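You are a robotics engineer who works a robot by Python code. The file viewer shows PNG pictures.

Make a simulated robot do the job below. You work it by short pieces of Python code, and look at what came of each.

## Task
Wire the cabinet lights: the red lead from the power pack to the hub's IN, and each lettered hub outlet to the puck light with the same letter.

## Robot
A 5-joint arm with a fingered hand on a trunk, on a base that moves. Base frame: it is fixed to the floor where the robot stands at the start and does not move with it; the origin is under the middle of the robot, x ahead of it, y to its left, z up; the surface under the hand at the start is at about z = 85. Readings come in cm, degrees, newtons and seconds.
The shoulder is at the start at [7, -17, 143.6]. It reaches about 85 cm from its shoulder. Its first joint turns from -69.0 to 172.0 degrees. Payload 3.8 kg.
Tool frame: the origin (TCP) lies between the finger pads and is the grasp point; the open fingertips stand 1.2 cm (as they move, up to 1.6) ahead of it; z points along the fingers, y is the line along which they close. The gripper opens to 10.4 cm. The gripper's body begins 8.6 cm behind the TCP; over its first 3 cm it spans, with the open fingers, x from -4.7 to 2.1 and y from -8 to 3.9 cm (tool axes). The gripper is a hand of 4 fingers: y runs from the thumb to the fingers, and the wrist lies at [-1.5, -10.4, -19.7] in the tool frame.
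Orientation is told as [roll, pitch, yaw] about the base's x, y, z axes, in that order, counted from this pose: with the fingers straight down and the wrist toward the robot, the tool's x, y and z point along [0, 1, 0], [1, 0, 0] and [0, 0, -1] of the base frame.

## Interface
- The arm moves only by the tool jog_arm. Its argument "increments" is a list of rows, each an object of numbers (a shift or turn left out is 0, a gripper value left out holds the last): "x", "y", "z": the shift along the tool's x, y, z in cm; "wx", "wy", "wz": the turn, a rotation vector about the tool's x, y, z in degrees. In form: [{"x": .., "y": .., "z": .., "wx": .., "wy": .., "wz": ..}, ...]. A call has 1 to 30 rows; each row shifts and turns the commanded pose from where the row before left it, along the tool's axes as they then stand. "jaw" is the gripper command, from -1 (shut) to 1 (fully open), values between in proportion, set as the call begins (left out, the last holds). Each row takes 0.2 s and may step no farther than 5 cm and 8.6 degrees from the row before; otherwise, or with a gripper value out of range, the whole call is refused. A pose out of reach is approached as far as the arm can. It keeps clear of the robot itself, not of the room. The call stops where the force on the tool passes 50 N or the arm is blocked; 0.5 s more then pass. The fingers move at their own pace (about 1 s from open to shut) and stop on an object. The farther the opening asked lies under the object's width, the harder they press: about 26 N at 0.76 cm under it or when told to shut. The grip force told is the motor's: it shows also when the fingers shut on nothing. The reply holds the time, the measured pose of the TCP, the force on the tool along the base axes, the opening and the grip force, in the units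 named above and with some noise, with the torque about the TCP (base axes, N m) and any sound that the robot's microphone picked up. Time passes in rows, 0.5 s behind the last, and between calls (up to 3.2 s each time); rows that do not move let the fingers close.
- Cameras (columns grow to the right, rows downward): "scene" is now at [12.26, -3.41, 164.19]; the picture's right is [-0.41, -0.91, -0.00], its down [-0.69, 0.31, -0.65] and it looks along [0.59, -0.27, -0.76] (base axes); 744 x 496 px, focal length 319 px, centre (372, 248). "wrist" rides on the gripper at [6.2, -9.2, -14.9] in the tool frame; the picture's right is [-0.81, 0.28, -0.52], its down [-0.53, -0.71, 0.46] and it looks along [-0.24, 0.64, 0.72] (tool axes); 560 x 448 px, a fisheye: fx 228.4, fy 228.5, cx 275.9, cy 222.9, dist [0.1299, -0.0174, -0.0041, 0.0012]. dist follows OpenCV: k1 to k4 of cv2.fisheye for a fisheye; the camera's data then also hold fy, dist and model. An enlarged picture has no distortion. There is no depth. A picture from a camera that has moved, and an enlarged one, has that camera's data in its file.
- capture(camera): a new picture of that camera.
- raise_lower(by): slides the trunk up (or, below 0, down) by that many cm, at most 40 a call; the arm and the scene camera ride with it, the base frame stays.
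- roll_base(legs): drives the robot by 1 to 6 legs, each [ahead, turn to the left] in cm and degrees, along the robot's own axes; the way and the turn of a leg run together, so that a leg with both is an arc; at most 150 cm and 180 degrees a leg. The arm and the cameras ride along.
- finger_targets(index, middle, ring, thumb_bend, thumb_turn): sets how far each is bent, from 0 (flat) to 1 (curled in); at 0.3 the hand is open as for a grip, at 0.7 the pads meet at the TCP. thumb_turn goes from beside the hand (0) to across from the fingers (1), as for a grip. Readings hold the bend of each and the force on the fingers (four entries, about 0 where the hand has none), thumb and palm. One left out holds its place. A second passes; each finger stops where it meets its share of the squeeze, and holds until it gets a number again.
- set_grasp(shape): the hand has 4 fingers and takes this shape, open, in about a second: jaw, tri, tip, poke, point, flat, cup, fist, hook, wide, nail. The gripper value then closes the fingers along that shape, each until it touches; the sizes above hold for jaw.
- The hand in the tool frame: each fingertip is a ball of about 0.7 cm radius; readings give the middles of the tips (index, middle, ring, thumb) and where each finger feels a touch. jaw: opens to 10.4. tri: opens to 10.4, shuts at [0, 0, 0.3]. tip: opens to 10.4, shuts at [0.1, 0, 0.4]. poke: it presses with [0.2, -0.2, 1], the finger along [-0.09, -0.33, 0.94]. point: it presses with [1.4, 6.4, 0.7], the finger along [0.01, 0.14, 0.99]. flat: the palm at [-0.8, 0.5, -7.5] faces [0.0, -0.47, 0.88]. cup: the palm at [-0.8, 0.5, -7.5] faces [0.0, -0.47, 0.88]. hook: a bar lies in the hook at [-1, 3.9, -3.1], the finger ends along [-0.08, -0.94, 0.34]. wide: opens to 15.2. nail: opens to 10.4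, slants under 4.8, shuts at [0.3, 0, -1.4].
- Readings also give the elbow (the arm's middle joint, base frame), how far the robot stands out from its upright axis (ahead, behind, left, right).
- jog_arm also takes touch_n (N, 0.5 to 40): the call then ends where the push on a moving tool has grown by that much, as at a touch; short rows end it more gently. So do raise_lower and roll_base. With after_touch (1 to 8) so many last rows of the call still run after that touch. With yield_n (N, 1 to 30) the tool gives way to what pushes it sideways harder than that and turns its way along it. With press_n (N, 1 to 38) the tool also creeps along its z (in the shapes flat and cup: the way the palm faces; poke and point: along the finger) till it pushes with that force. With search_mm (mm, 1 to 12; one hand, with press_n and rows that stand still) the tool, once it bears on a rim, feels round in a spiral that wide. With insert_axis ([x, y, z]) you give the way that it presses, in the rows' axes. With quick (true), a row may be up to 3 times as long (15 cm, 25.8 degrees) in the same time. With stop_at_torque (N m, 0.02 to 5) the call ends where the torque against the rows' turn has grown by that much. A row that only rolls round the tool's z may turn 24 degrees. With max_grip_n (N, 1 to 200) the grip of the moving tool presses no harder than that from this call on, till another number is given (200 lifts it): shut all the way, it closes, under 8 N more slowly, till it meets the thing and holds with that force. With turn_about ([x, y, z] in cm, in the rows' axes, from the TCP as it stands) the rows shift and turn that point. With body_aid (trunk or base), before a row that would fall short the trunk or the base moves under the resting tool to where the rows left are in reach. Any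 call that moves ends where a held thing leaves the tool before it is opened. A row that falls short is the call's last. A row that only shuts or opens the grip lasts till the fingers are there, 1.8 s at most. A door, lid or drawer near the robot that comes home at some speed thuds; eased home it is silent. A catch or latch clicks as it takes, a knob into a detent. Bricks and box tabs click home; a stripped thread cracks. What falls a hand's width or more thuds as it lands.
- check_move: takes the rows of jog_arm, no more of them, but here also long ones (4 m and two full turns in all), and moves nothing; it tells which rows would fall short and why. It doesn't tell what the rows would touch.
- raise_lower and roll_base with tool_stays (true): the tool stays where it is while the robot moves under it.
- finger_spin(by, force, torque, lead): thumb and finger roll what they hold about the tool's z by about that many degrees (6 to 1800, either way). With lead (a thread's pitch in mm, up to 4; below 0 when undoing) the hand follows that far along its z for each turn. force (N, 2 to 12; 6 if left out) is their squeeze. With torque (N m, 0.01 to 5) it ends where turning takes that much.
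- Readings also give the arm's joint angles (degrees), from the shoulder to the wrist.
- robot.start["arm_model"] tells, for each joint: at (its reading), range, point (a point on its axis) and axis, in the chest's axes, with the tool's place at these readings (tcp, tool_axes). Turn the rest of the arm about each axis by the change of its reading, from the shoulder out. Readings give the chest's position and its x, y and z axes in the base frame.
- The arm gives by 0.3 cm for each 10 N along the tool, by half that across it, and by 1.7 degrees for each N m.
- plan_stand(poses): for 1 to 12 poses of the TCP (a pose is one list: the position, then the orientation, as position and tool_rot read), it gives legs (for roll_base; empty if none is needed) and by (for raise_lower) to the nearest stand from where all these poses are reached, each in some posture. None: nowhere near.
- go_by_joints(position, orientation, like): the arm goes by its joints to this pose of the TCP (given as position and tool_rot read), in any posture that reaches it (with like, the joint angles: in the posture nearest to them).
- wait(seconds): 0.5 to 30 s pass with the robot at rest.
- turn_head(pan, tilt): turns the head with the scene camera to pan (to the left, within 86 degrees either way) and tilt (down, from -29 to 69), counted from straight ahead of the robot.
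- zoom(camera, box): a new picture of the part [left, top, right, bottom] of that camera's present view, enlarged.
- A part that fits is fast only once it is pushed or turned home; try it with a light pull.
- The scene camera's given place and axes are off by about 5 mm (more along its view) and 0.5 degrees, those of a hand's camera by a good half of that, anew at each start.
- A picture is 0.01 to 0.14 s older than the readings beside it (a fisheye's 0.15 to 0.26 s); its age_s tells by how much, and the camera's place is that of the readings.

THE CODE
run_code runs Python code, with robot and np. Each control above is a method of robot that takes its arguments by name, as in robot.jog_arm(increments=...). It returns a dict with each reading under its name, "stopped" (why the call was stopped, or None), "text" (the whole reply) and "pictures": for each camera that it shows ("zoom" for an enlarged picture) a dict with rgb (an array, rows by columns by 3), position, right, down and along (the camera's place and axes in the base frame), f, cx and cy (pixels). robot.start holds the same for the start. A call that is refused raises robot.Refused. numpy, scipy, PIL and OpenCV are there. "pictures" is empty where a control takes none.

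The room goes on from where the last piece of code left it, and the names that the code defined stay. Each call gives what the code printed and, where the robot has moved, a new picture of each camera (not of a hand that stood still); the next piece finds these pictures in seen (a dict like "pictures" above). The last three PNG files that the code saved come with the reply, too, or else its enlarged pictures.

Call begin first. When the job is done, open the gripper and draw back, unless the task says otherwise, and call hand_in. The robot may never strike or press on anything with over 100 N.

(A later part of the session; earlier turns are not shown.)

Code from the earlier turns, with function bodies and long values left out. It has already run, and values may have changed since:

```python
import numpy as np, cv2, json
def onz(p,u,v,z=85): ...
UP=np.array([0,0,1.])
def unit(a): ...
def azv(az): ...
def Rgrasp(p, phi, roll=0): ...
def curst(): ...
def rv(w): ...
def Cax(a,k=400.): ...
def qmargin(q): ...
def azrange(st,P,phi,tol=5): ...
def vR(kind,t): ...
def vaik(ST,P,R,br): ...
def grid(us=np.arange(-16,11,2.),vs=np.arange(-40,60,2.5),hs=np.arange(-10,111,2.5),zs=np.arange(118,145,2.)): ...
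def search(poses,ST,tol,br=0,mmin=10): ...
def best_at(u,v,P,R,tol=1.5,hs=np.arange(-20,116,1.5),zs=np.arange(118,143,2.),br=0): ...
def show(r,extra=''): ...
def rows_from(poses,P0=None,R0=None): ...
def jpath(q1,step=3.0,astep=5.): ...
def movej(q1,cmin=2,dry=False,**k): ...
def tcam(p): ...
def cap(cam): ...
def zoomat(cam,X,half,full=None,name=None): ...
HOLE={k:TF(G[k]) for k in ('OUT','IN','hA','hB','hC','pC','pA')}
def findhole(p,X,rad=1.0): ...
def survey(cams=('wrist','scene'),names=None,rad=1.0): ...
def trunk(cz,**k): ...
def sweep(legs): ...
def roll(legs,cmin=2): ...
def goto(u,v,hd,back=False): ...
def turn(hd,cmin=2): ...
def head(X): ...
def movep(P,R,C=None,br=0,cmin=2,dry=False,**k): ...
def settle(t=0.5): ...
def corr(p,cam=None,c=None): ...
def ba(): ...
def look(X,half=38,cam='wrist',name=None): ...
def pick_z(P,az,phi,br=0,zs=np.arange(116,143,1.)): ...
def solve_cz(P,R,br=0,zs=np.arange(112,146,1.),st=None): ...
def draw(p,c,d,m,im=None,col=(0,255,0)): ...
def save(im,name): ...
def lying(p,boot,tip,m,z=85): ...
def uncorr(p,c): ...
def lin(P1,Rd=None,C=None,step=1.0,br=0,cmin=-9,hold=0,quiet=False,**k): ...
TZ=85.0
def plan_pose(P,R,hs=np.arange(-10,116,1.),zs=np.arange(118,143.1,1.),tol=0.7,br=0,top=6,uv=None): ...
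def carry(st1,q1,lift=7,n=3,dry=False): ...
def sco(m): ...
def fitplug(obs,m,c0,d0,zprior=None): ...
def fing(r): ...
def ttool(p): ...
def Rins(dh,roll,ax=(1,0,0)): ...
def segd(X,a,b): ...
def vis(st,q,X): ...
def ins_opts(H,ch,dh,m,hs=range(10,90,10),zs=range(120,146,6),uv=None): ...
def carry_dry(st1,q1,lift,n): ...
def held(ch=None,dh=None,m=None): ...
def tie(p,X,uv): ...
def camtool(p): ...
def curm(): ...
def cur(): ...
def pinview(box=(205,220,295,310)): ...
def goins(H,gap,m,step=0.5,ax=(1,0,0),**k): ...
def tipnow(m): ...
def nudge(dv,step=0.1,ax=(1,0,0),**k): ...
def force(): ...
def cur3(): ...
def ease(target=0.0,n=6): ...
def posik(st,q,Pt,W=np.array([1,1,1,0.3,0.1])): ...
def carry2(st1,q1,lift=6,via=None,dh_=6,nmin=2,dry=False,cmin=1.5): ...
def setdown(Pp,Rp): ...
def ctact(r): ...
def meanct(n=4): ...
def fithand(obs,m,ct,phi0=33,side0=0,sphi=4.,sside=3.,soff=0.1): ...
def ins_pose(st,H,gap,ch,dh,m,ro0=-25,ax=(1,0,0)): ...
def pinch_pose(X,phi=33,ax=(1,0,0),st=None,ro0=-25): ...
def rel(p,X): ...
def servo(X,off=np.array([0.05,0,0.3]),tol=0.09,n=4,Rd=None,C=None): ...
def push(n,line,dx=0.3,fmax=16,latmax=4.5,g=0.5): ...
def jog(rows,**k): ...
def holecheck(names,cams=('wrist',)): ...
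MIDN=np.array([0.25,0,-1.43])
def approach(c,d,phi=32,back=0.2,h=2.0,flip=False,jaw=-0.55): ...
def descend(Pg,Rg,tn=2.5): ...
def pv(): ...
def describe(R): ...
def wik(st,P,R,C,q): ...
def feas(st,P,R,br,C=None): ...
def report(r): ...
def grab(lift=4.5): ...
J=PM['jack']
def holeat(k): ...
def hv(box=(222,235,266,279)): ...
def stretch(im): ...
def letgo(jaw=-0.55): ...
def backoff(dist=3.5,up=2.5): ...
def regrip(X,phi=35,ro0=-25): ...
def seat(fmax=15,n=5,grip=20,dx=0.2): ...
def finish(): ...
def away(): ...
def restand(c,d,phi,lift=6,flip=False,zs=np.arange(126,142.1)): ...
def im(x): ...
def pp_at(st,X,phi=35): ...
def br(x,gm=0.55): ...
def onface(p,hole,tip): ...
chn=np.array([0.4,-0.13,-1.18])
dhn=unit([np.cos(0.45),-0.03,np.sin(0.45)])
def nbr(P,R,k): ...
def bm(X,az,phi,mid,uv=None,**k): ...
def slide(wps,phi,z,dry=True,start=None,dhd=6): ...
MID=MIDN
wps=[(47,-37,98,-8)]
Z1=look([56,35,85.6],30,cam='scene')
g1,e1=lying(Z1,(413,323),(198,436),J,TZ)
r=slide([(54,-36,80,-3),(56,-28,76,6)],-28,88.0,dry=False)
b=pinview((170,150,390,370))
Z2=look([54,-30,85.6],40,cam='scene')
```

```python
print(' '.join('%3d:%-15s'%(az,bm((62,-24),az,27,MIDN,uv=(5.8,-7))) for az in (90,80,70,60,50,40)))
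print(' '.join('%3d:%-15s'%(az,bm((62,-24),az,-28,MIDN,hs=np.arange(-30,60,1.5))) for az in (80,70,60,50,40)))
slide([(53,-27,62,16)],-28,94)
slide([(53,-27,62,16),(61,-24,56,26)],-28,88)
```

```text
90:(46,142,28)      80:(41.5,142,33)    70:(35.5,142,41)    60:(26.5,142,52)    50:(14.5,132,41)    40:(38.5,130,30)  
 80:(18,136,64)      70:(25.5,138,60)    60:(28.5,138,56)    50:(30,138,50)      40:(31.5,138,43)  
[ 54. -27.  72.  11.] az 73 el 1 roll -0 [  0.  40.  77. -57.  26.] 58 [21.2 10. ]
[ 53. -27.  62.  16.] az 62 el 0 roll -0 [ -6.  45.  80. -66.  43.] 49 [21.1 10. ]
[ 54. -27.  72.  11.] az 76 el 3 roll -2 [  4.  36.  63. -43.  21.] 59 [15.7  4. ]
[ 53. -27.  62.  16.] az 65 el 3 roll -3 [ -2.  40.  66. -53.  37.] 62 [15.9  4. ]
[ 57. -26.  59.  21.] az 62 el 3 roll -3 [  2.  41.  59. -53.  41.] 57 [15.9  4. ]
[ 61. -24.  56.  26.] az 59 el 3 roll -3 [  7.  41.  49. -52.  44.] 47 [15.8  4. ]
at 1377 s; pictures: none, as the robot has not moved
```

```python
P,R=cur();r=lin(P+[-1,0,6],R,C=Cax(UP,3),step=1.0,touch_n=4)
r=slide([(53,-27,64,15)],-28,94,dry=False)
b0=pinview((150,130,410,390))
r=slide([(57,-26,62,20)],-28,90.5,dry=False)
r=slide([(61,-24,60,25)],-28,87.5,dry=False);fing(r)
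b=pinview((150,130,410,390));save(np.hstack([br(b0,0.8),br(b,0.8)]),'b.png')
```

```text
dev 3.8 cl [16.5  5.2] P [ 54.98 -28.6   93.09] F [-0.4  0.   0.3] open 0.66 grip 3.4 q [  7.  35.  74. -53.  14.] stop: None 
[ 54. -27.  71.  10.] P [ 53.83 -28.16  93.04] F [-0.3  0.2 -0.7] open 0.66 grip 2.7 q [  0.  40.  78. -58.  26.] stop: None 
[ 53. -27.  64.  15.] P [ 52.66 -27.62  93.12] F [-0.1 -0.   0.3] open 0.66 grip 3.4 q [ -6.  44.  81. -65.  40.] stop: None 
[ 57. -26.  62.  20.] P [ 56.65 -26.63  89.29] F [-0.2  0.  -0.3] open 0.66 grip 2.9 q [ -0.  42.  66. -57.  40.] stop: None 
[ 61. -24.  60.  25.] P [ 60.7  -24.61  86.34] F [ 0.2 -0.   0.3] open 0.66 grip 2.8 q [  8.  41.  48. -49.  39.] stop: None 
   tips [0.49, 0.89, -1.35] [0.24, -1.35, -1.52] ff [2.2, 0.0, 0.1, 0.1, 2.1, 0.0] touch [[0.27, 0.37, -1.2], None, None, [0.4, -0.78, -1.3]]
at 1394 s; pictures: scene, wrist, b.png
```

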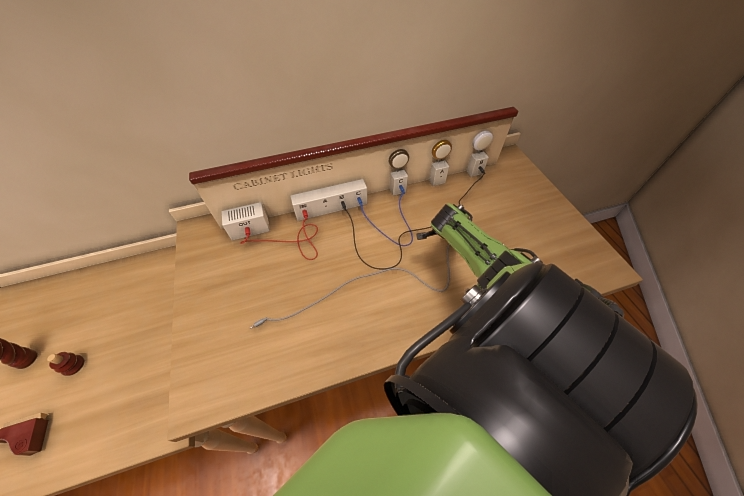

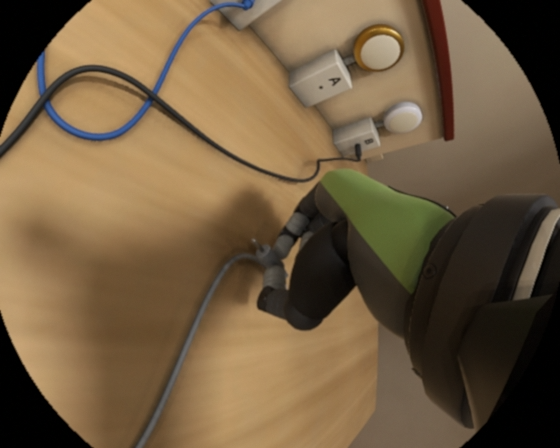

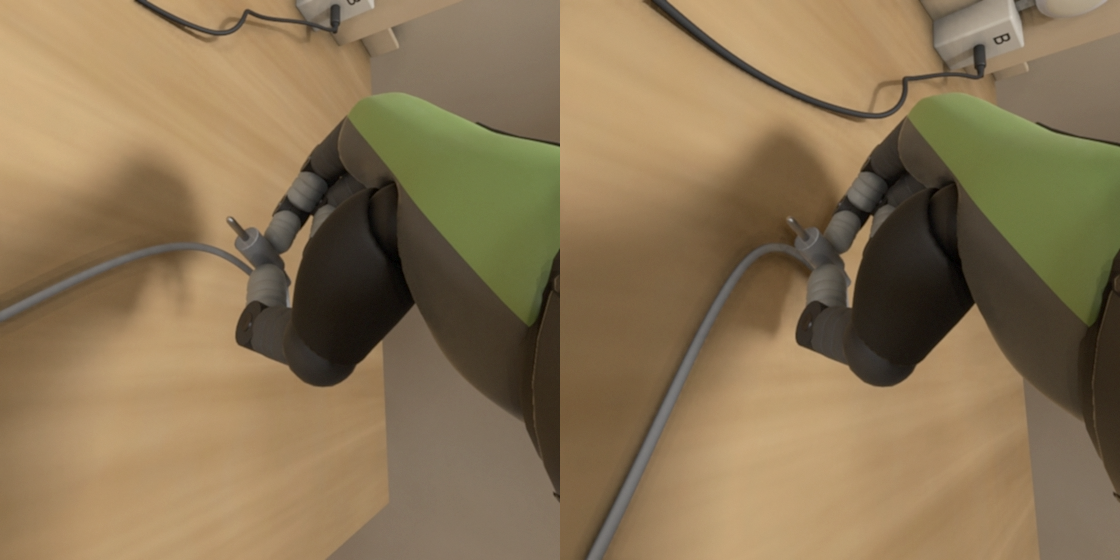

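```python
print('place',' '.join('%3d:%-15s'%(az,bm((62,-22),az,-28,MIDN,hs=np.arange(-30,80,1.5))) for az in (40,30,20,10,0,-10)))
print('pick ',' '.join('%3d:%-15s'%(az,bm((62,-22),az,27,MIDN,hs=np.arange(-30,80,1.5))) for az in (40,30,20,10,0,-10)))
print('pick2',' '.join('%3d:%-15s'%(az,bm((62,-22),az,27,MIDN,uv=(5.8,-7),hs=np.arange(-30,80,1.5))) for az in (40,30,20,10,0,-10)))
print(curst());slide([(62,-23,35,32),(62,-22,10,36)],-28,87.5)
```

```text
place  40:(31.5,138,43)    30:(33,138,37)      20:(33,136,32)      10:(33,132,25)       0:(34.5,130,23)   -10:(33,124,10)    
pick   40:(34.5,142,44)    30:(30,142,51)      20:(16.5,136,64)    10:(19.5,136,56)     0:(21,134,47)     -10:(24,134,39)    
pick2  40:(34.5,128,27)    30:(42,130,29)      20:(43.5,130,26)    10:(46.5,132,19)     0:(48,134,15)     -10:(48,134,10)    
[  1.66  18.98  24.95 143.92]
[ 62. -23.  49.  28.] az 53 el 3 roll -3 [ 10.  42.  42. -54.  49.] 40 [15.4  3.5]
[ 62. -23.  35.  32.] az 40 el 4 roll -3 [ 15.  42.  31. -57.  58.] 29 [15.4  3.5]
Traceback (most recent call last):
  File "code220", line 4, in <module>
    print(curst());slide([(62,-23,35,32),(62,-22,10,36)],-28,87.5)
                   ~~~~~^^^^^^^^^^^^^^^^^^^^^^^^^^^^^^^^^^^^^^^^^^
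  File "code201", line 12, in slide
    R2,q=feas(st,P,R,0,C);dd=R2@np.array([np.cos(np.radians(phi)),0,np.sin(np.radians(phi))])
    ^^^^
TypeError: cannot unpack non-iterable NoneType object
at 1394 s; pictures: none, as the robot has not moved
```

```python
for i in range(3):
    P,R=cur();r=lin(P+[0,0,3.2],R,C=Cax(UP,3),step=1.0,touch_n=4,quiet=True);r=trunk(curst()[3]-3.2,touch_n=4)
show(r);print(curst())
slide([(62,-23,35,31),(62.5,-22,10,33)],-28,87.5)
```

```text
P [ 60.64 -24.9   86.25] F [-0.1 -0.  -1. ] open 0.66 grip 3.0 q [  0.  48.  72. -72.  47.] stop: None 
[  1.73  19.    24.95 134.43]
[ 61. -24.  47.  28.] az 45 el -2 roll 2 [  5.  47.  64. -79.  55.] 36 [13.9  3.6]
[ 62. -23.  35.  31.] az 33 el -2 roll 2 [ 11.  47.  54. -85.  61.] 30 [13.8  3.6]
[ 62. -22.  10.  33.] az 11 el 1 roll -0 [ 26.  47.  32. -87.  70.] 28 [14.7  3.5]
at 1407 s; pictures: scene, wrist
```

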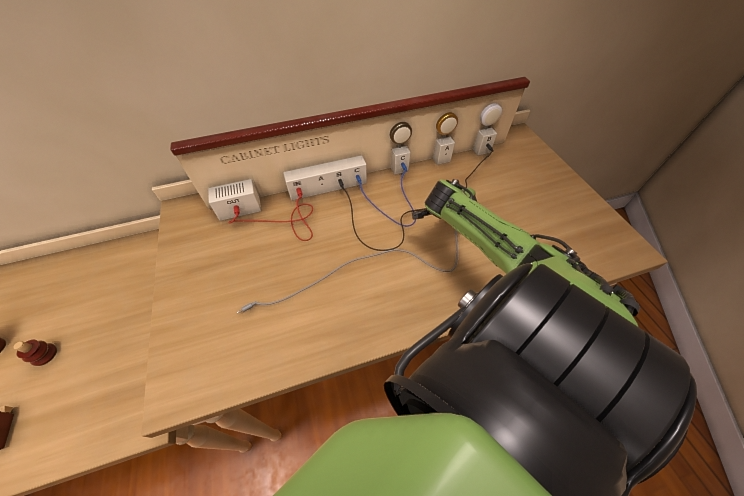

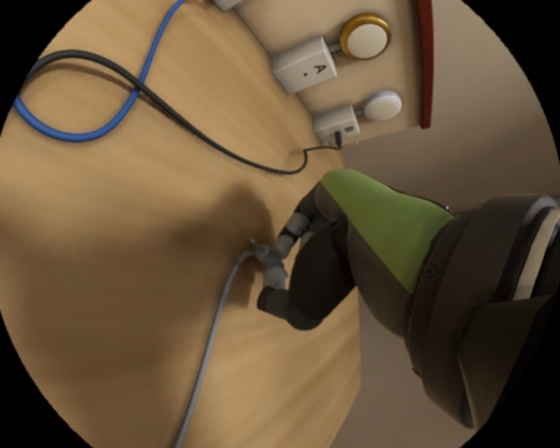

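```python
r=slide([(62,-23,35,31)],-28,87.8,dry=False);b0=pinview((170,150,390,370))
r=slide([(62.5,-22,10,33)],-28,87.3,dry=False);fing(r)
b=pinview((170,150,390,370));save(np.hstack([br(b0,0.8),br(b,0.8)]),'b.png')
```

```text
[ 61. -24.  47.  28.] P [ 60.73 -24.36  86.78] F [-0.  -0.2  0.2] open 0.65 grip 2.6 q [  4.  48.  66. -81.  55.] stop: None 
[ 62. -23.  35.  31.] P [ 61.47 -23.68  86.61] F [ 0.5 -0.2  0.1] open 0.65 grip 2.9 q [ 11.  48.  54. -85.  60.] stop: None 
[ 62. -22.  10.  33.] P [ 61.51 -22.12  86.36] F [ 0.1 -0.2 -0.2] open 0.65 grip 2.8 q [ 26.  47.  32. -87.  70.] stop: None 
   tips [0.49, 0.89, -1.35] [0.24, -1.35, -1.52] ff [1.9, 0.0, 0.0, 0.0, 1.9, 0.0] touch [[0.32, 0.44, -1.22], None, None, [0.41, -0.79, -1.19]]
at 1415 s; pictures: scene, wrist, b.png
```

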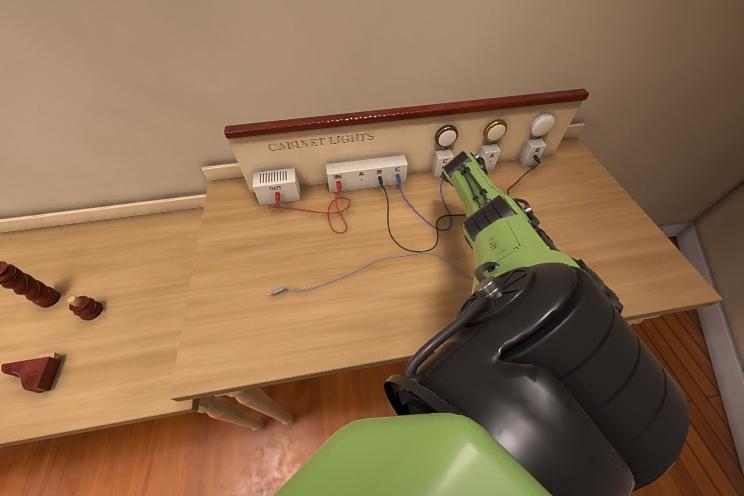

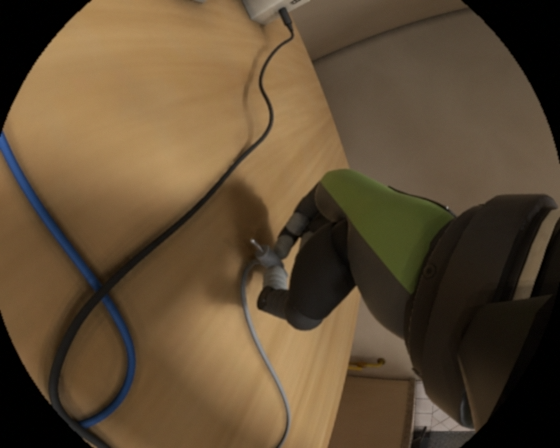

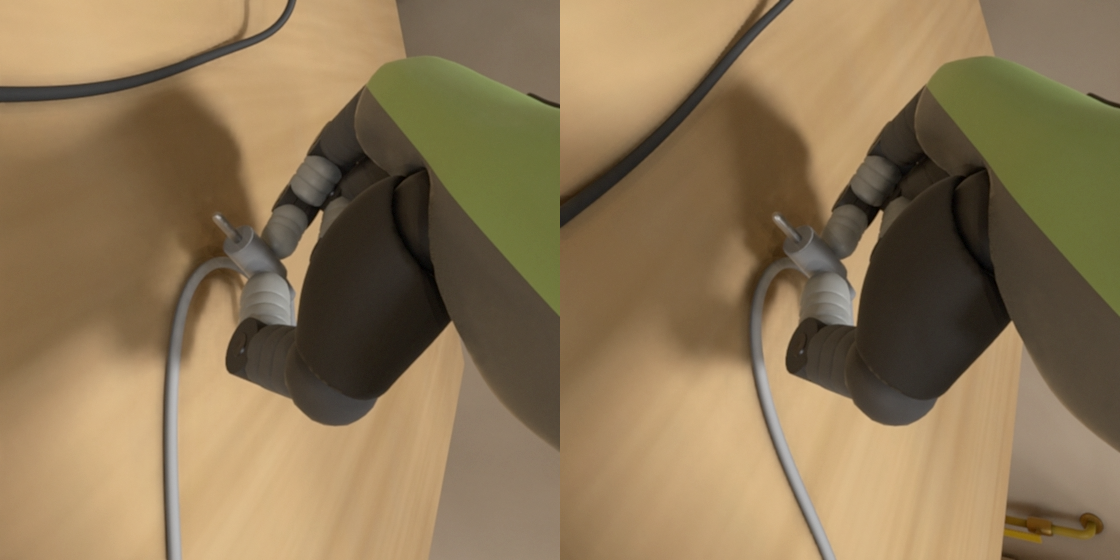

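```python
P,R=cur3();X=P+R@np.array([0.3,-0.17,-1.25]);dd=azv(10);sd=np.cross(dd,UP)
print(X,b['position'],b.keys())
bc=corr(b) if 'corr' not in b else b
for p in [(268,558),(230,470),(205,390),(196,330),(202,290),(220,266),(238,264)]:
    print(p,[tuple(np.round([(onz(b,*p,z)-X)@dd,(onz(b,*p,z)-X)@sd],1)) for z in (85.15,86,86.8)])
z=pinview((240,225,310,295));save(br(z,0.8),'a.png')
```

```text
[ 62.36 -21.83  87.27] [ 72.3  -10.87  96.82] dict_keys(['position', 'right', 'down', 'along', 'f', 'cx', 'cy', 'age_s', 'rgb', 'tool', 'cam'])
(268, 558) [(np.float64(-7.6), np.float64(-6.9)), (np.float64(-6.2), np.float64(-7.1)), (np.float64(-4.9), np.float64(-7.2))]
(230, 470) [(np.float64(-3.9), np.float64(-5.3)), (np.float64(-2.7), np.float64(-5.6)), (np.float64(-1.7), np.float64(-5.8))]
(205, 390) [(np.float64(-1.3), np.float64(-3.7)), (np.float64(-0.3), np.float64(-4.1)), (np.float64(0.6), np.float64(-4.5))]
(196, 330) [(np.float64(0.2), np.float64(-2.4)), (np.float64(1.0), np.float64(-2.9)), (np.float64(1.8), np.float64(-3.3))]
(202, 290) [(np.float64(0.7), np.float64(-1.1)), (np.float64(1.5), np.float64(-1.7)), (np.float64(2.2), np.float64(-2.2))]
(220, 266) [(np.float64(0.3), np.float64(0.2)), (np.float64(1.2), np.float64(-0.5)), (np.float64(1.9), np.float64(-1.1))]
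(238, 264) [(np.float64(-0.5), np.float64(0.9)), (np.float64(0.4), np.float64(0.2)), (np.float64(1.2), np.float64(-0.5))]
at 1415 s; pictures: a.png
```

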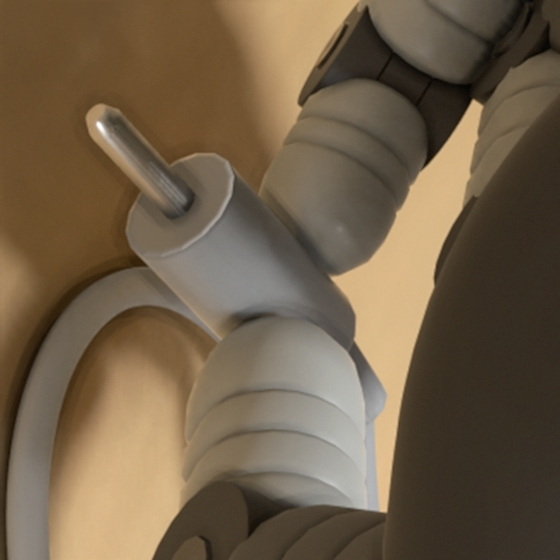

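```python
P,R=cur();r=lin(P+[0,0,-1.3],R,C=Cax(UP,3),step=0.15,touch_n=2,hold=1);fing(r)
a=pinview((215,200,335,320))
r=jog([{}]*5,jaw=-0.5);b=pinview((215,200,335,320))
r=trunk(curst()[3]+1.5,touch_n=3);r=trunk(curst()[3]+5,touch_n=3);settle()
W=look([62.4,-22,85.6],60)
save(np.hstack([br(a,0.8),br(b,0.8),br(W,0.8)]),'a.png')
```

```text
dev 1.6 cl [13.7  2.4] P [ 61.73 -21.97  85.02] F [-1.   0.5  2.1] open 0.68 grip 3.1 q [ 26.  46.  30. -84.  70.] stop: stopped in row 10: the force on the tool changed by as much as was asked; the commanded pose now lies on the row's line, as far along as the tool got 
   tips [0.49, 0.89, -1.35] [0.21, -1.29, -1.49] ff [2.6, 0.0, 0.0, 0.0, 3.4, 0.0] touch [[0.31, 0.38, -1.18], None, None, [0.4, -0.76, -1.3]]
at 1425 s; pictures: scene, wrist, a.png
```

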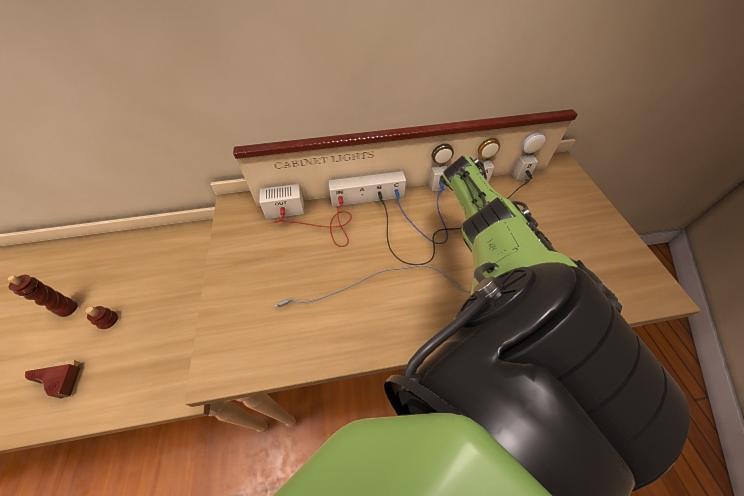

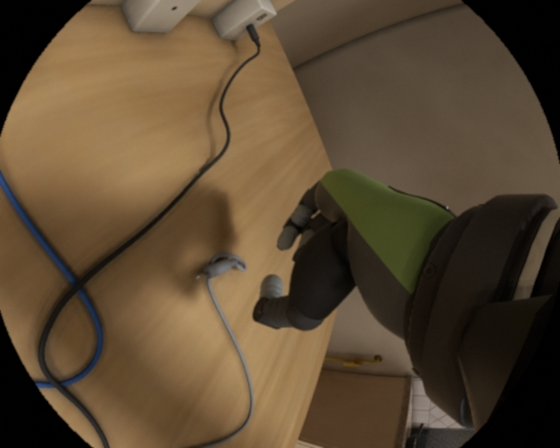

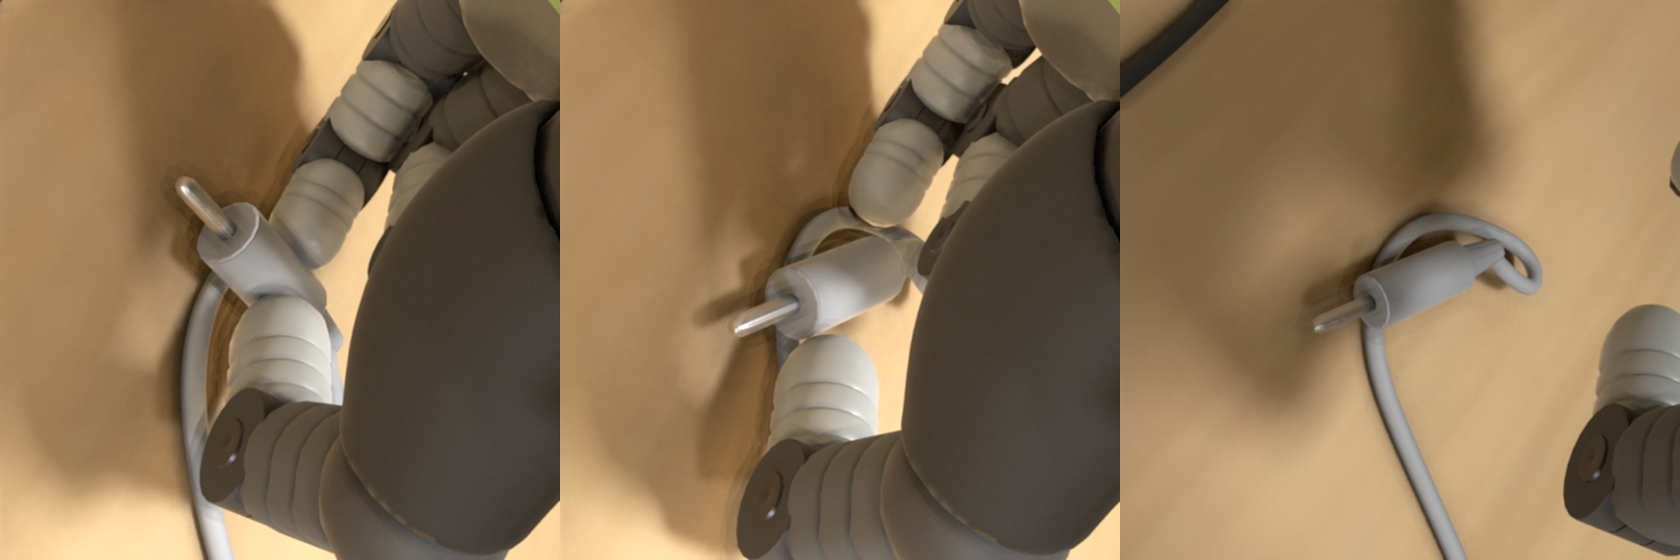

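```python
r=trunk(146);
Rg=Rgrasp(azv(70),27);X=np.array([62,-22,85.6])
o=plan_pose(X-Rg@MID+[0,0,0.25],Rg,zs=np.arange(130,141.1),top=3,tol=0.6)
print(curst(),cur3()[0]);W0=W
st1,q1=o[0]
carry2(st1,q1,8,dry=True)
```

```text
[  1.77  19.08  42.   137.  ] res 0.4 m 31.0 [-35.  58.  37.  27. 118.] [11.4  0.5]
[  1.77  19.08  43.   137.  ] res -0.6 m 30.0 [-36.  57.  36.  28. 119.] [11.4  0.3]
[  1.77  19.08  40.   136.  ] res -0.0 m 29.0 [-37.  60.  43.  24. 120.] [11.4  0.4]
[  1.77  19.08  33.07 146.12] [ 61.58 -22.04  96.67]
1 [ 36. 146.] [ 64. -19.  97.] [ 61. -23.  95.] [ -5.  50.  61. -81.  84.] [17.  12.4]
2 [ 39. 145.] [ 63. -20.  95.] [ 61. -23.  94.] [-50.  69.  64.  -4. 102.] [20.6 11.3]
3 [ 42. 145.] [ 63. -20.  94.] [ 62. -22.  93.] [-35.  58.  37.  27. 118.] [19.4  8.5]
worst [16.98  8.53]
at 1426 s; pictures: scene, wrist
```

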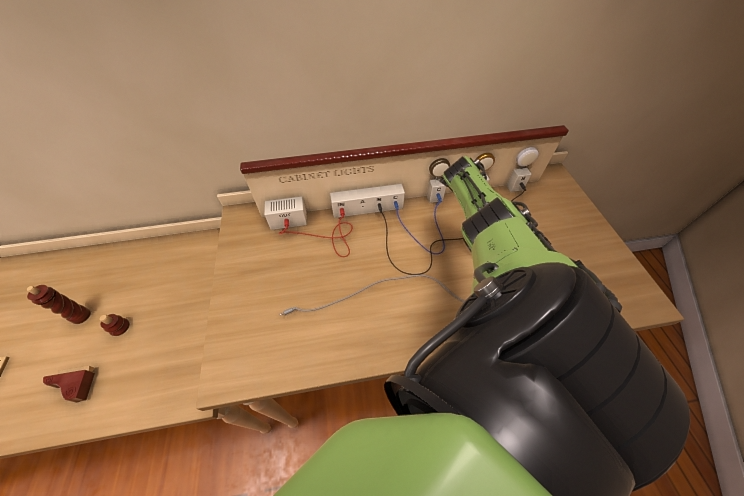

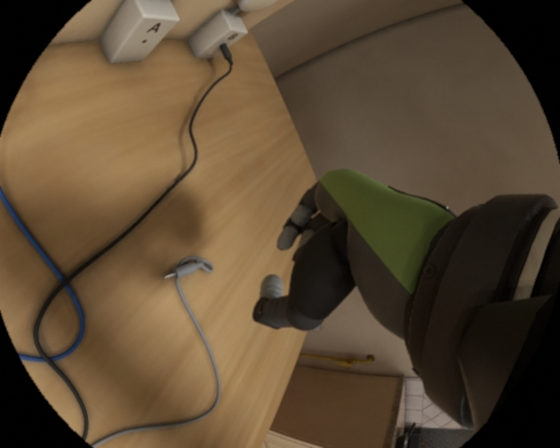

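```python
Rg=Rgrasp(azv(40),27);X=np.array([60,-30,85.6])
o=plan_pose(X-Rg@MID+[0,0,0.25],Rg,zs=np.arange(130,138.1),top=3,tol=0.6)
st1,q1=o[0]
r=carry2(st1,q1,9);head([62,-22,85.6])
S=look([62,-22,85.6],24,cam='scene');W=look([62,-22,85.6],45)
save(S['rgb'],'a.png');save(br(W,0.8),'b.png')
```

```text
[  1.77  19.08  36.   138.  ] res 0.1 m 32.0 [-34.  58.  45.   2. 135.] [11.4  0.4]
[  1.77  19.08  35.   137.  ] res -0.2 m 30.0 [-36.  60.  49.  -0. 137.] [11.4  0.4]
[  1.77  19.08  34.   136.  ] res -0.4 m 28.0 [-38.  62.  53.  -2. 139.] [11.4  0.3]
worst [17.8   9.43]
None P [ 60.4  -29.64  93.2 ] F [ 0.1  0.3 -0.3] open 2.53 grip 0.0 q [-34.  58.  46.   2. 135.] stop: None 
[  1.77  19.02  36.03 146.73]
at 1436 s; pictures: scene, wrist, a.png, b.png
```

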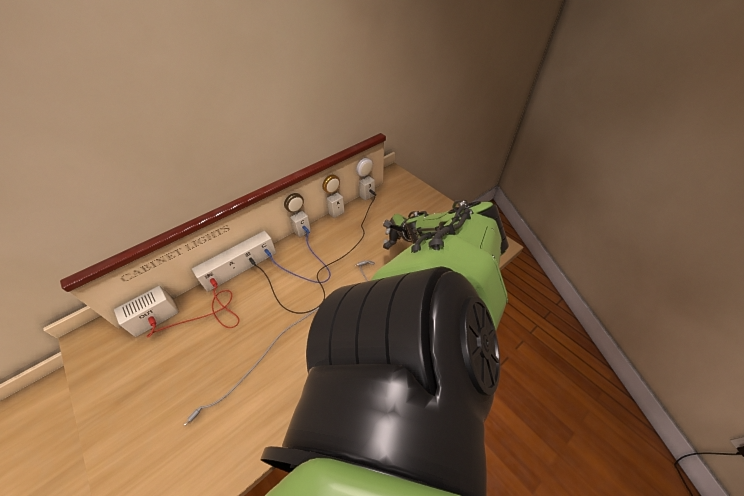

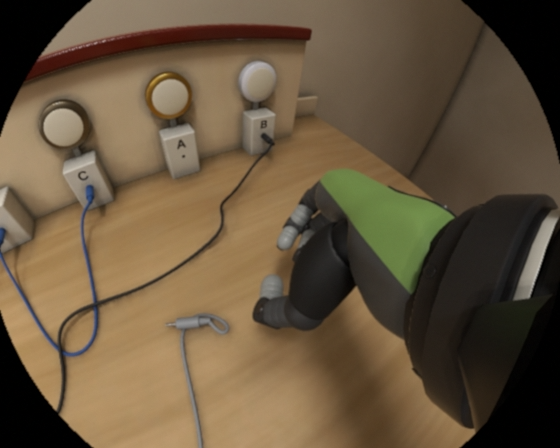

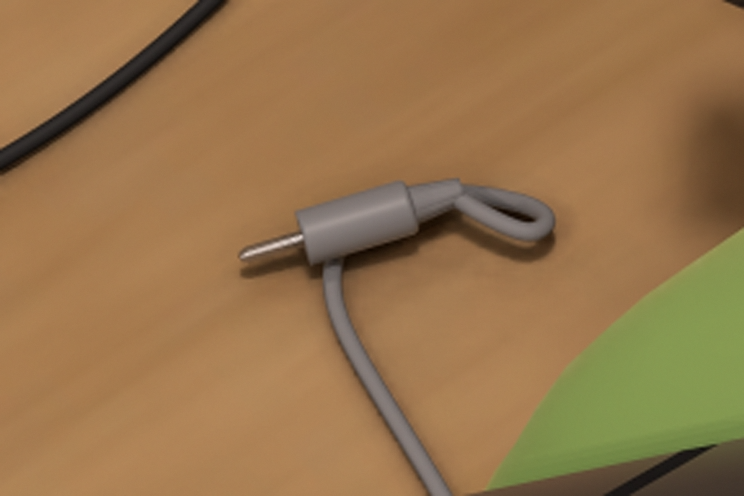

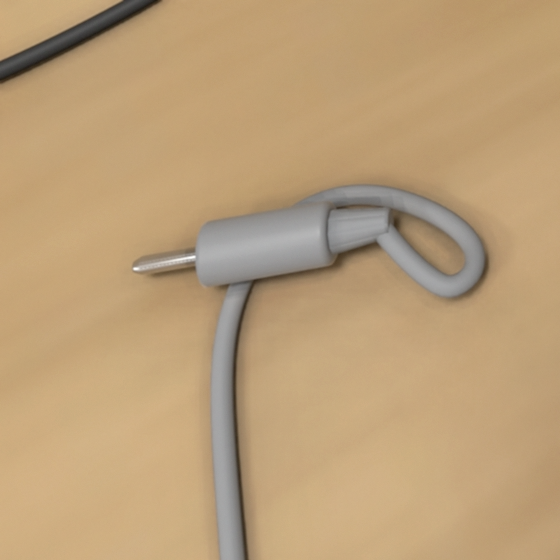

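```python
obs=[(W,dict(tip=(131,267),front=(202,254),back=(327,235))),(S,dict(tip=(239,257),front=(305,238),back=(411,208))),(W0,dict(tip=(193,330),front=(251,302)))]
c,d=fitplug(obs,J,np.array([62,-22,85.7]),azv(75))
dh_=unit([d[0],d[1],0]);sd=np.cross(dh_,UP)
def rel(X): return np.round([(X-c)@dh_,(X-c)@sd,X[2]-85],2)
for p in [(223,400),(226,330),(238,290),(305,203),(350,194),(400,200),(450,222),(475,260),(450,288),(410,262)]: print('W',p,rel(onz(W,*p,85.15)))
for p in [(252,335),(262,265),(285,235),(320,221),(370,232),(405,255),(410,285)]: print('W0',p,rel(onz(W0,*p,85.15)))
save(np.hstack([draw(W,c,d,J,im=br(W,0.8)),draw(W0,c,d,J,im=br(W0,0.8))]),'a.png');save(draw(S,c,d,J),'b.png')
```

```text
fit c [ 62.4  -21.59  85.93] az 65.2 el -4.8 rms 0.031
W (223, 400) [ 0.74 -2.39  0.15]
W (226, 330) [ 0.82 -1.2   0.15]
W (238, 290) [ 0.67 -0.51  0.15]
W (305, 203) [-0.47  0.98  0.15]
W (350, 194) [-1.36  1.04  0.15]
W (400, 200) [-2.38  0.79  0.15]
W (450, 222) [-3.39  0.21  0.15]
W (475, 260) [-3.87 -0.6   0.15]
W (450, 288) [-3.38 -1.06  0.15]
W (410, 262) [-2.59 -0.46  0.15]
W0 (252, 335) [ 0.79 -0.79  0.15]
W0 (262, 265) [0.1  0.53 0.15]
W0 (285, 235) [-0.71  0.96  0.15]
W0 (320, 221) [-1.82  0.97  0.15]
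W0 (370, 232) [-3.33  0.25  0.15]
W0 (405, 255) [-4.36 -0.67  0.15]
W0 (410, 285) [-4.28 -1.44  0.15]
at 1436 s; pictures: a.png, b.png
```

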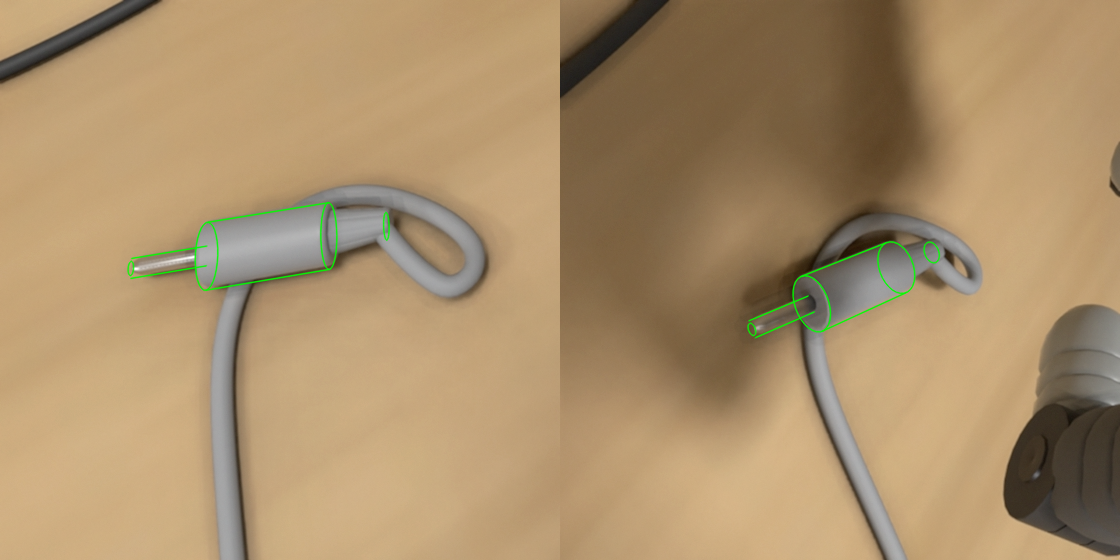

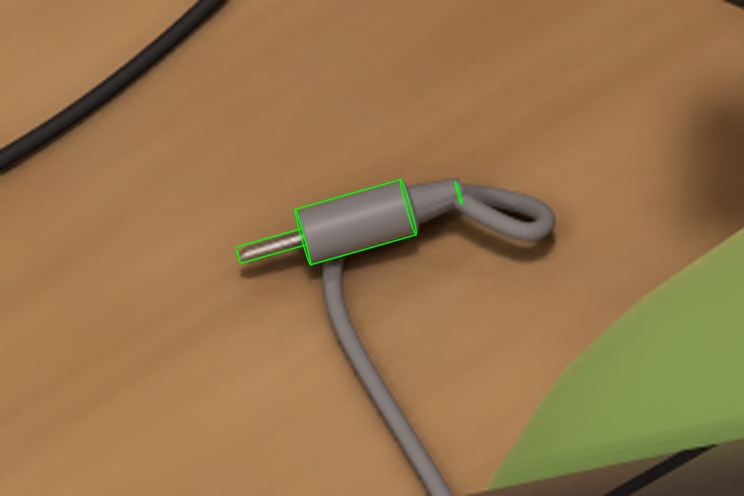

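```python
g2,e2=c.copy(),d.copy()
Ri=Rins(dhn,-3);Pa=np.array(HOLE['pA'])-[1.7,0,0]-Ri@chn;Ph=np.array(HOLE['hA'])-[1.7,0,0]-Ri@chn
for uv in [(1.8,19),(6,19),(6,12),(6,6),(6,0),(5.8,-7),(3,5)]:
    print(uv,'g2',bm(g2,65,27,MIDN,uv=uv),'pA',best_at(*uv,Pa,Ri,zs=np.arange(112,143,2.)),'g1',bm(g1,106,27,MIDN,uv=uv),bm(g1,120,27,MIDN,uv=uv),'hA',best_at(*uv,Ph,Ri))
```

```text
(1.8, 19) g2 (41.5,138,32) pA None g1 (67,142,41) (76,142,30) hA (56.5, 132.0, 36)
(6, 19) g2 (38.5,142,37) pA (26.5, 112.0, 29) g1 (62.5,142,42) (73,142,31) hA (55.0, 136.0, 35)
(6, 12) g2 (35.5,142,34) pA (26.5, 118.0, 41) g1 (65.5,140,48) (79,142,35) hA (61.0, 136.0, 31)
(6, 6) g2 (34,142,37) pA (31.0, 126.0, 44) g1 (70,138,48) (83.5,142,40) hA (65.5, 134.0, 29)
(6, 0) g2 (34,142,40) pA (35.5, 130.0, 44) g1 (74.5,136,49) (89.5,142,44) hA (71.5, 134.0, 27)
(5.8, -7) g2 (31,142,49) pA (43.0, 134.0, 43) g1 (88,138,58) (98.5,142,46) hA (79.0, 132.0, 26)
(3, 5) g2 (38.5,142,37) pA (34.0, 120.0, 41) g1 (74.5,140,53) (86.5,142,40) hA (68.5, 132.0, 33)
at 1436 s; pictures: none, as the robot has not moved
```

```python
Rg=Rgrasp(azv(65.2),27);o=plan_pose(g2-Rg@MID+[0,0,0.25],Rg,zs=np.arange(130,140.1),top=3,tol=0.5,uv=(5,4));st1,q1=o[0]
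trunk(148.4);r=movej(q1)
r=goto(5,4,st1[2],back=True);show(r);head(g2)
W=look(g2,45);save(draw(W,g2,e2,J,im=br(W,0.8)),'a.png')
```

```text
[  5.   4.  35. 140.] res 0.1 m 34.0 [-32.  52.  79. -15. 110.] [11.7  0.8]
[  5.   4.  35. 139.] res -0.4 m 32.0 [-34.  54.  82. -16. 113.] [11.7  0.6]
[  5.   4.  34. 138.] res 0.2 m 31.0 [-35.  55.  84. -18. 113.] [11.7  0.8]
movej n 12 clear [19.47  8.24] zmin 92.3 end [59.89 -5.25 93.08]
 P [59.82 -5.27 93.13] F [-0.4 -0.4  0.1] open 2.53 grip 0.1 q [-32.  52.  79. -15. 110.] stop: None 
sweep clear [17.75  3.04] to [  5.     4.    35.   148.35]
now [  4.84   4.06  32.79 148.27] None
 P [ 61.41 -23.5   93.1 ] F [ 0.  -0.9  0. ] open 2.53 grip 0.1 q [-32.  52.  79. -15. 110.] stop: None
at 1448 s; pictures: scene, wrist, a.png
```

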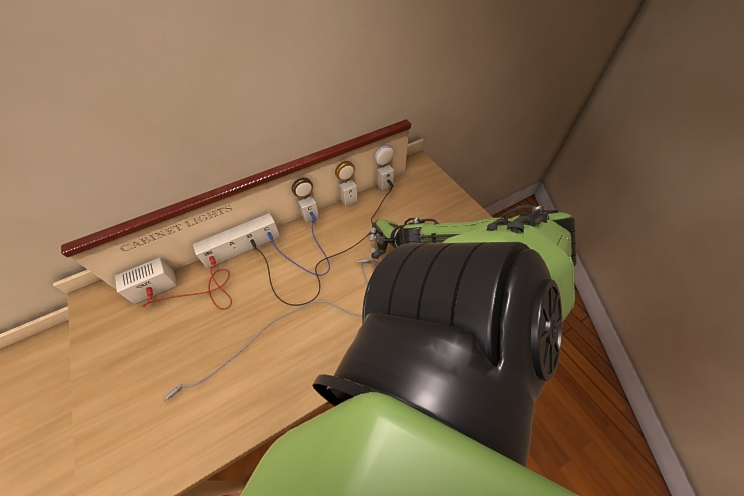

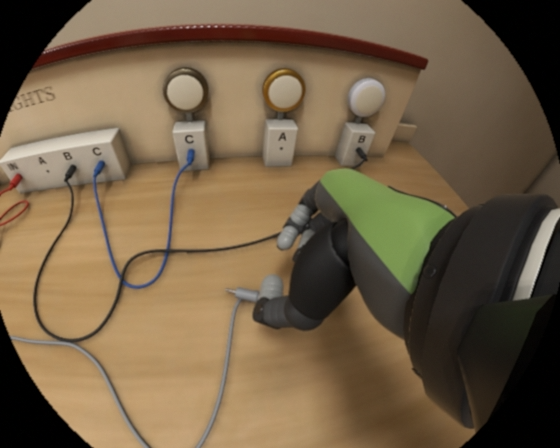

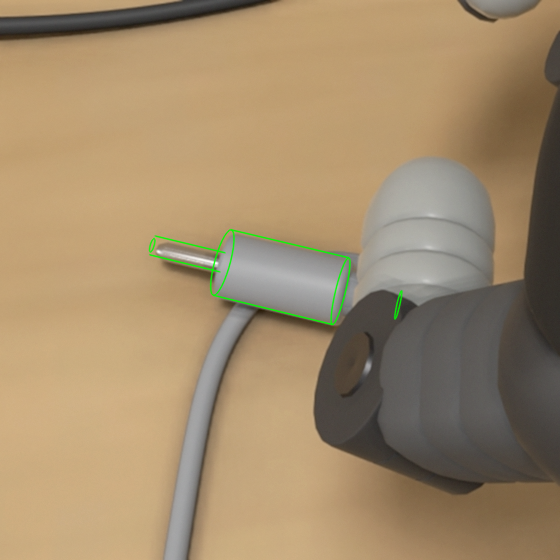

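```python
r=turn(35)
g2=g2-0.04*unit([e2[0],e2[1],0])
Pg,Rg=approach(g2,e2,phi=26,back=0.3,jaw=-0.52)
r=descend(Pg,Rg,2.5)
a=pv();save(br(a,0.8),'a.png');z0=cur3()[0][2]
```

```text
sweep clear [19.98  9.04] to [  4.82   4.03  35.   148.27]
now [  4.91   4.15  35.02 148.25] None
cz [(139.0, array([-34.,  53.,  81., -16., 112.]))]
movej n 3 clear [19.88  8.94] zmin 93.0 end [ 62.22 -21.66  93.62]
 P [ 62.4  -21.44  93.77] F [ 0.  -0.6  0. ] open 2.53 grip 0.0 q [-34.  53.  81. -16. 112.] stop: None 
dev 0.3 cl [13.7  2.6] P [ 62.58 -21.46  86.56] F [0.5 0.2 0.6] open 2.53 grip 0.1 q [-34.  53.  81. -16. 112.] stop: None 
 P [ 62.55 -21.66  85.11] F [0.1 0.1 0.3] open 2.53 grip 0.1 q [-33.  53.  80. -16. 111.] stop: None 
dev 0.7 cl [10.8 -0. ] P [ 62.5  -21.61  84.47] F [0.2 0.2 0.8] open 2.53 grip 0.1 q [-32.  51.  79. -15. 110.] stop: stopped in row 11: the force on the tool changed by as much as was asked; the commanded pose now lies on the row's line, as far along as the tool got 
   tips [0.23, 1.98, -1.3] [0.2, -2.05, -1.49] ff [0.0, 0.4, 0.1, 0.0, 0.6, 0.0] touch [None, [-1.21, 0.07, -2.4], None, [-0.21, -2.18, -0.71]]
target [ 62.42 -21.53  84.46] at [ 62.39 -21.62  84.35]
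at 1457 s; pictures: scene, wrist, a.png
```

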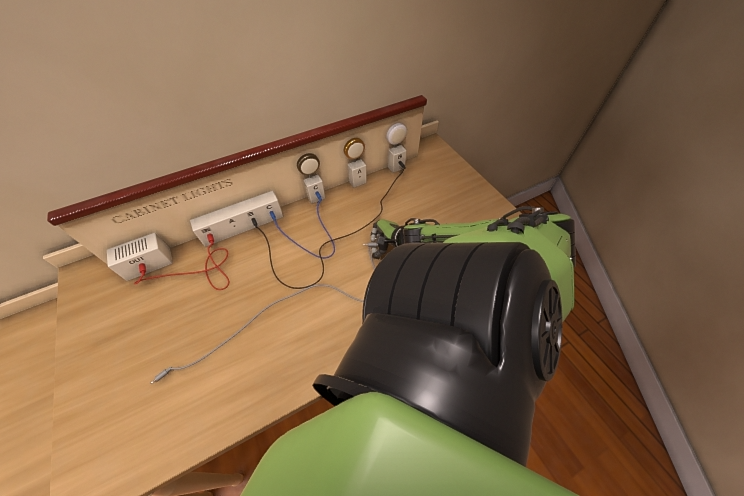

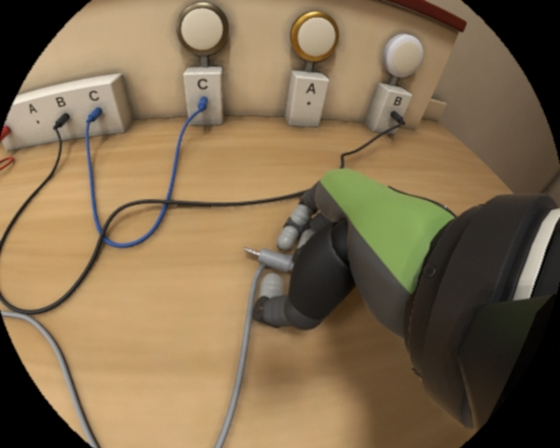

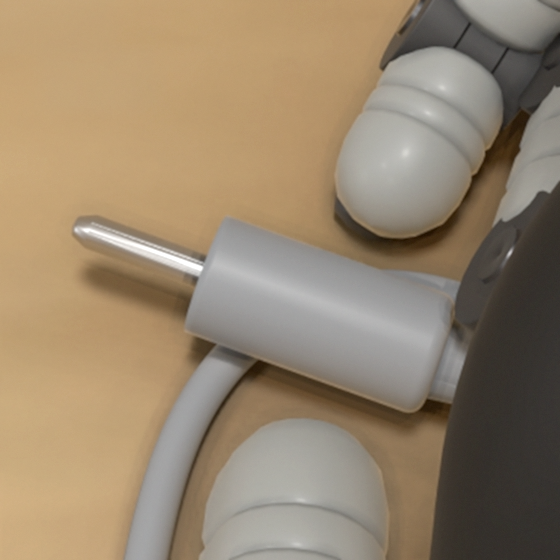

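```python
cz=curst()[3];r=trunk(cz+0.3);settle();print(z0,cur3()[0],curst()[3]-cz);a=pv()
r=jog([{}]*8,jaw=-1,max_grip_n=5);show(r);fing(r);b=pv()
save(np.hstack([br(a,0.8),br(b,0.8)]),'a.png')
```

```text
84.35384524862604 [ 62.33 -21.52  84.65] 0.3800000000000239
 P [ 62.48 -21.46  84.68] F [ 0.2 -0.1  0.3] open 0.58 grip 4.5 q [-32.  51.  78. -14. 110.] stop: None 
   tips [0.37, 0.9, -1.26] [0.32, -1.28, -1.44] ff [5.8, 0.1, 0.1, 0.0, 5.7, 0.0] touch [[0.36, 0.32, -1.28], None, None, [0.21, -0.63, -1.33]]
at 1461 s; pictures: scene, wrist, a.png
```

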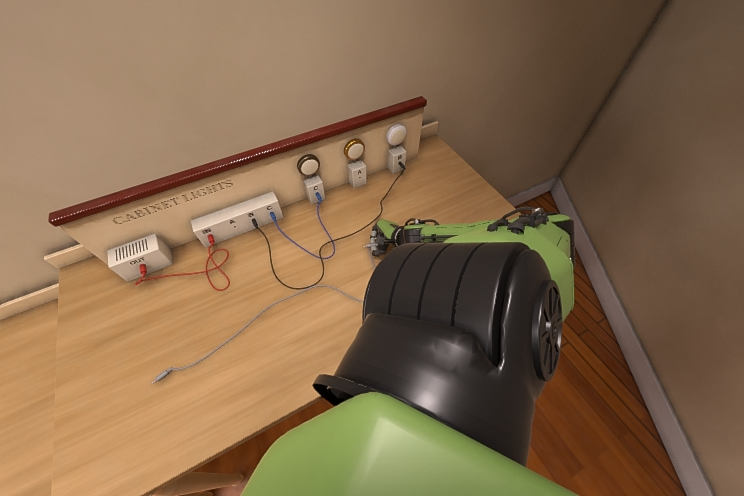

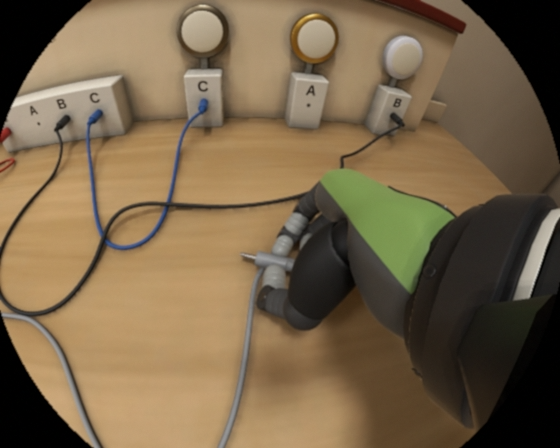

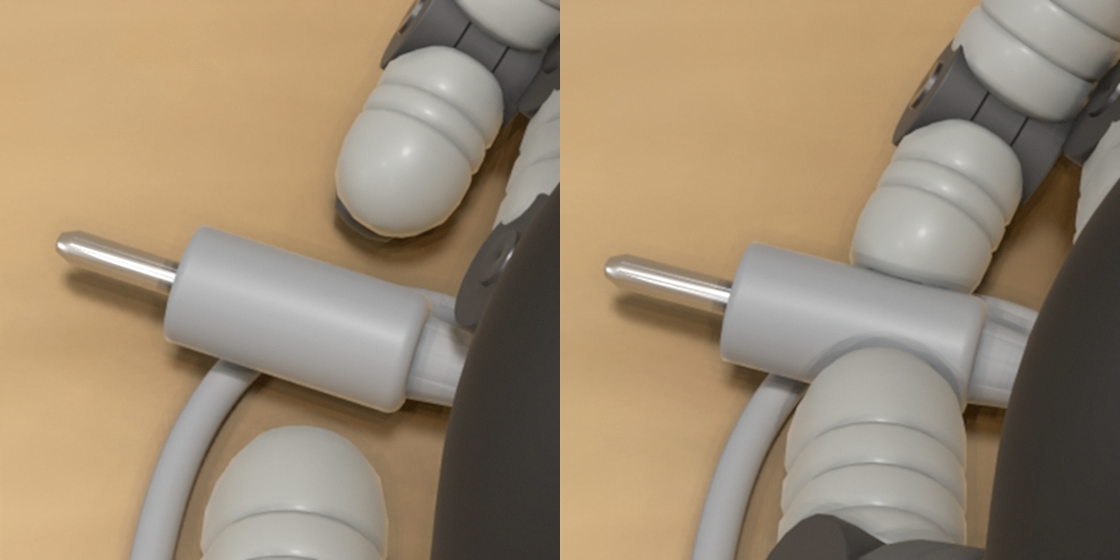

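```python
r=trunk(curst()[3]+1.0);r=trunk(curst()[3]+4.0);show(r);fing(r);A=pv()
b=pinview((170,150,390,370));S=look(cur3()[0],22,cam='scene')
save(np.hstack([br(A,0.9),br(b,0.8)]),'a.png');save(S['rgb'],'b.png')
```

```text
P [ 62.29 -21.57  89.76] F [0.1 0.3 0.1] open 0.57 grip 4.7 q [-32.  51.  79. -15. 110.] stop: None 
   tips [0.37, 0.9, -1.26] [0.32, -1.28, -1.44] ff [5.7, 0.0, 0.0, 0.0, 5.5, 0.1] touch [[0.39, 0.4, -1.31], None, None, [0.19, -0.71, -1.38]]
at 1463 s; pictures: scene, wrist, a.png, b.png
```

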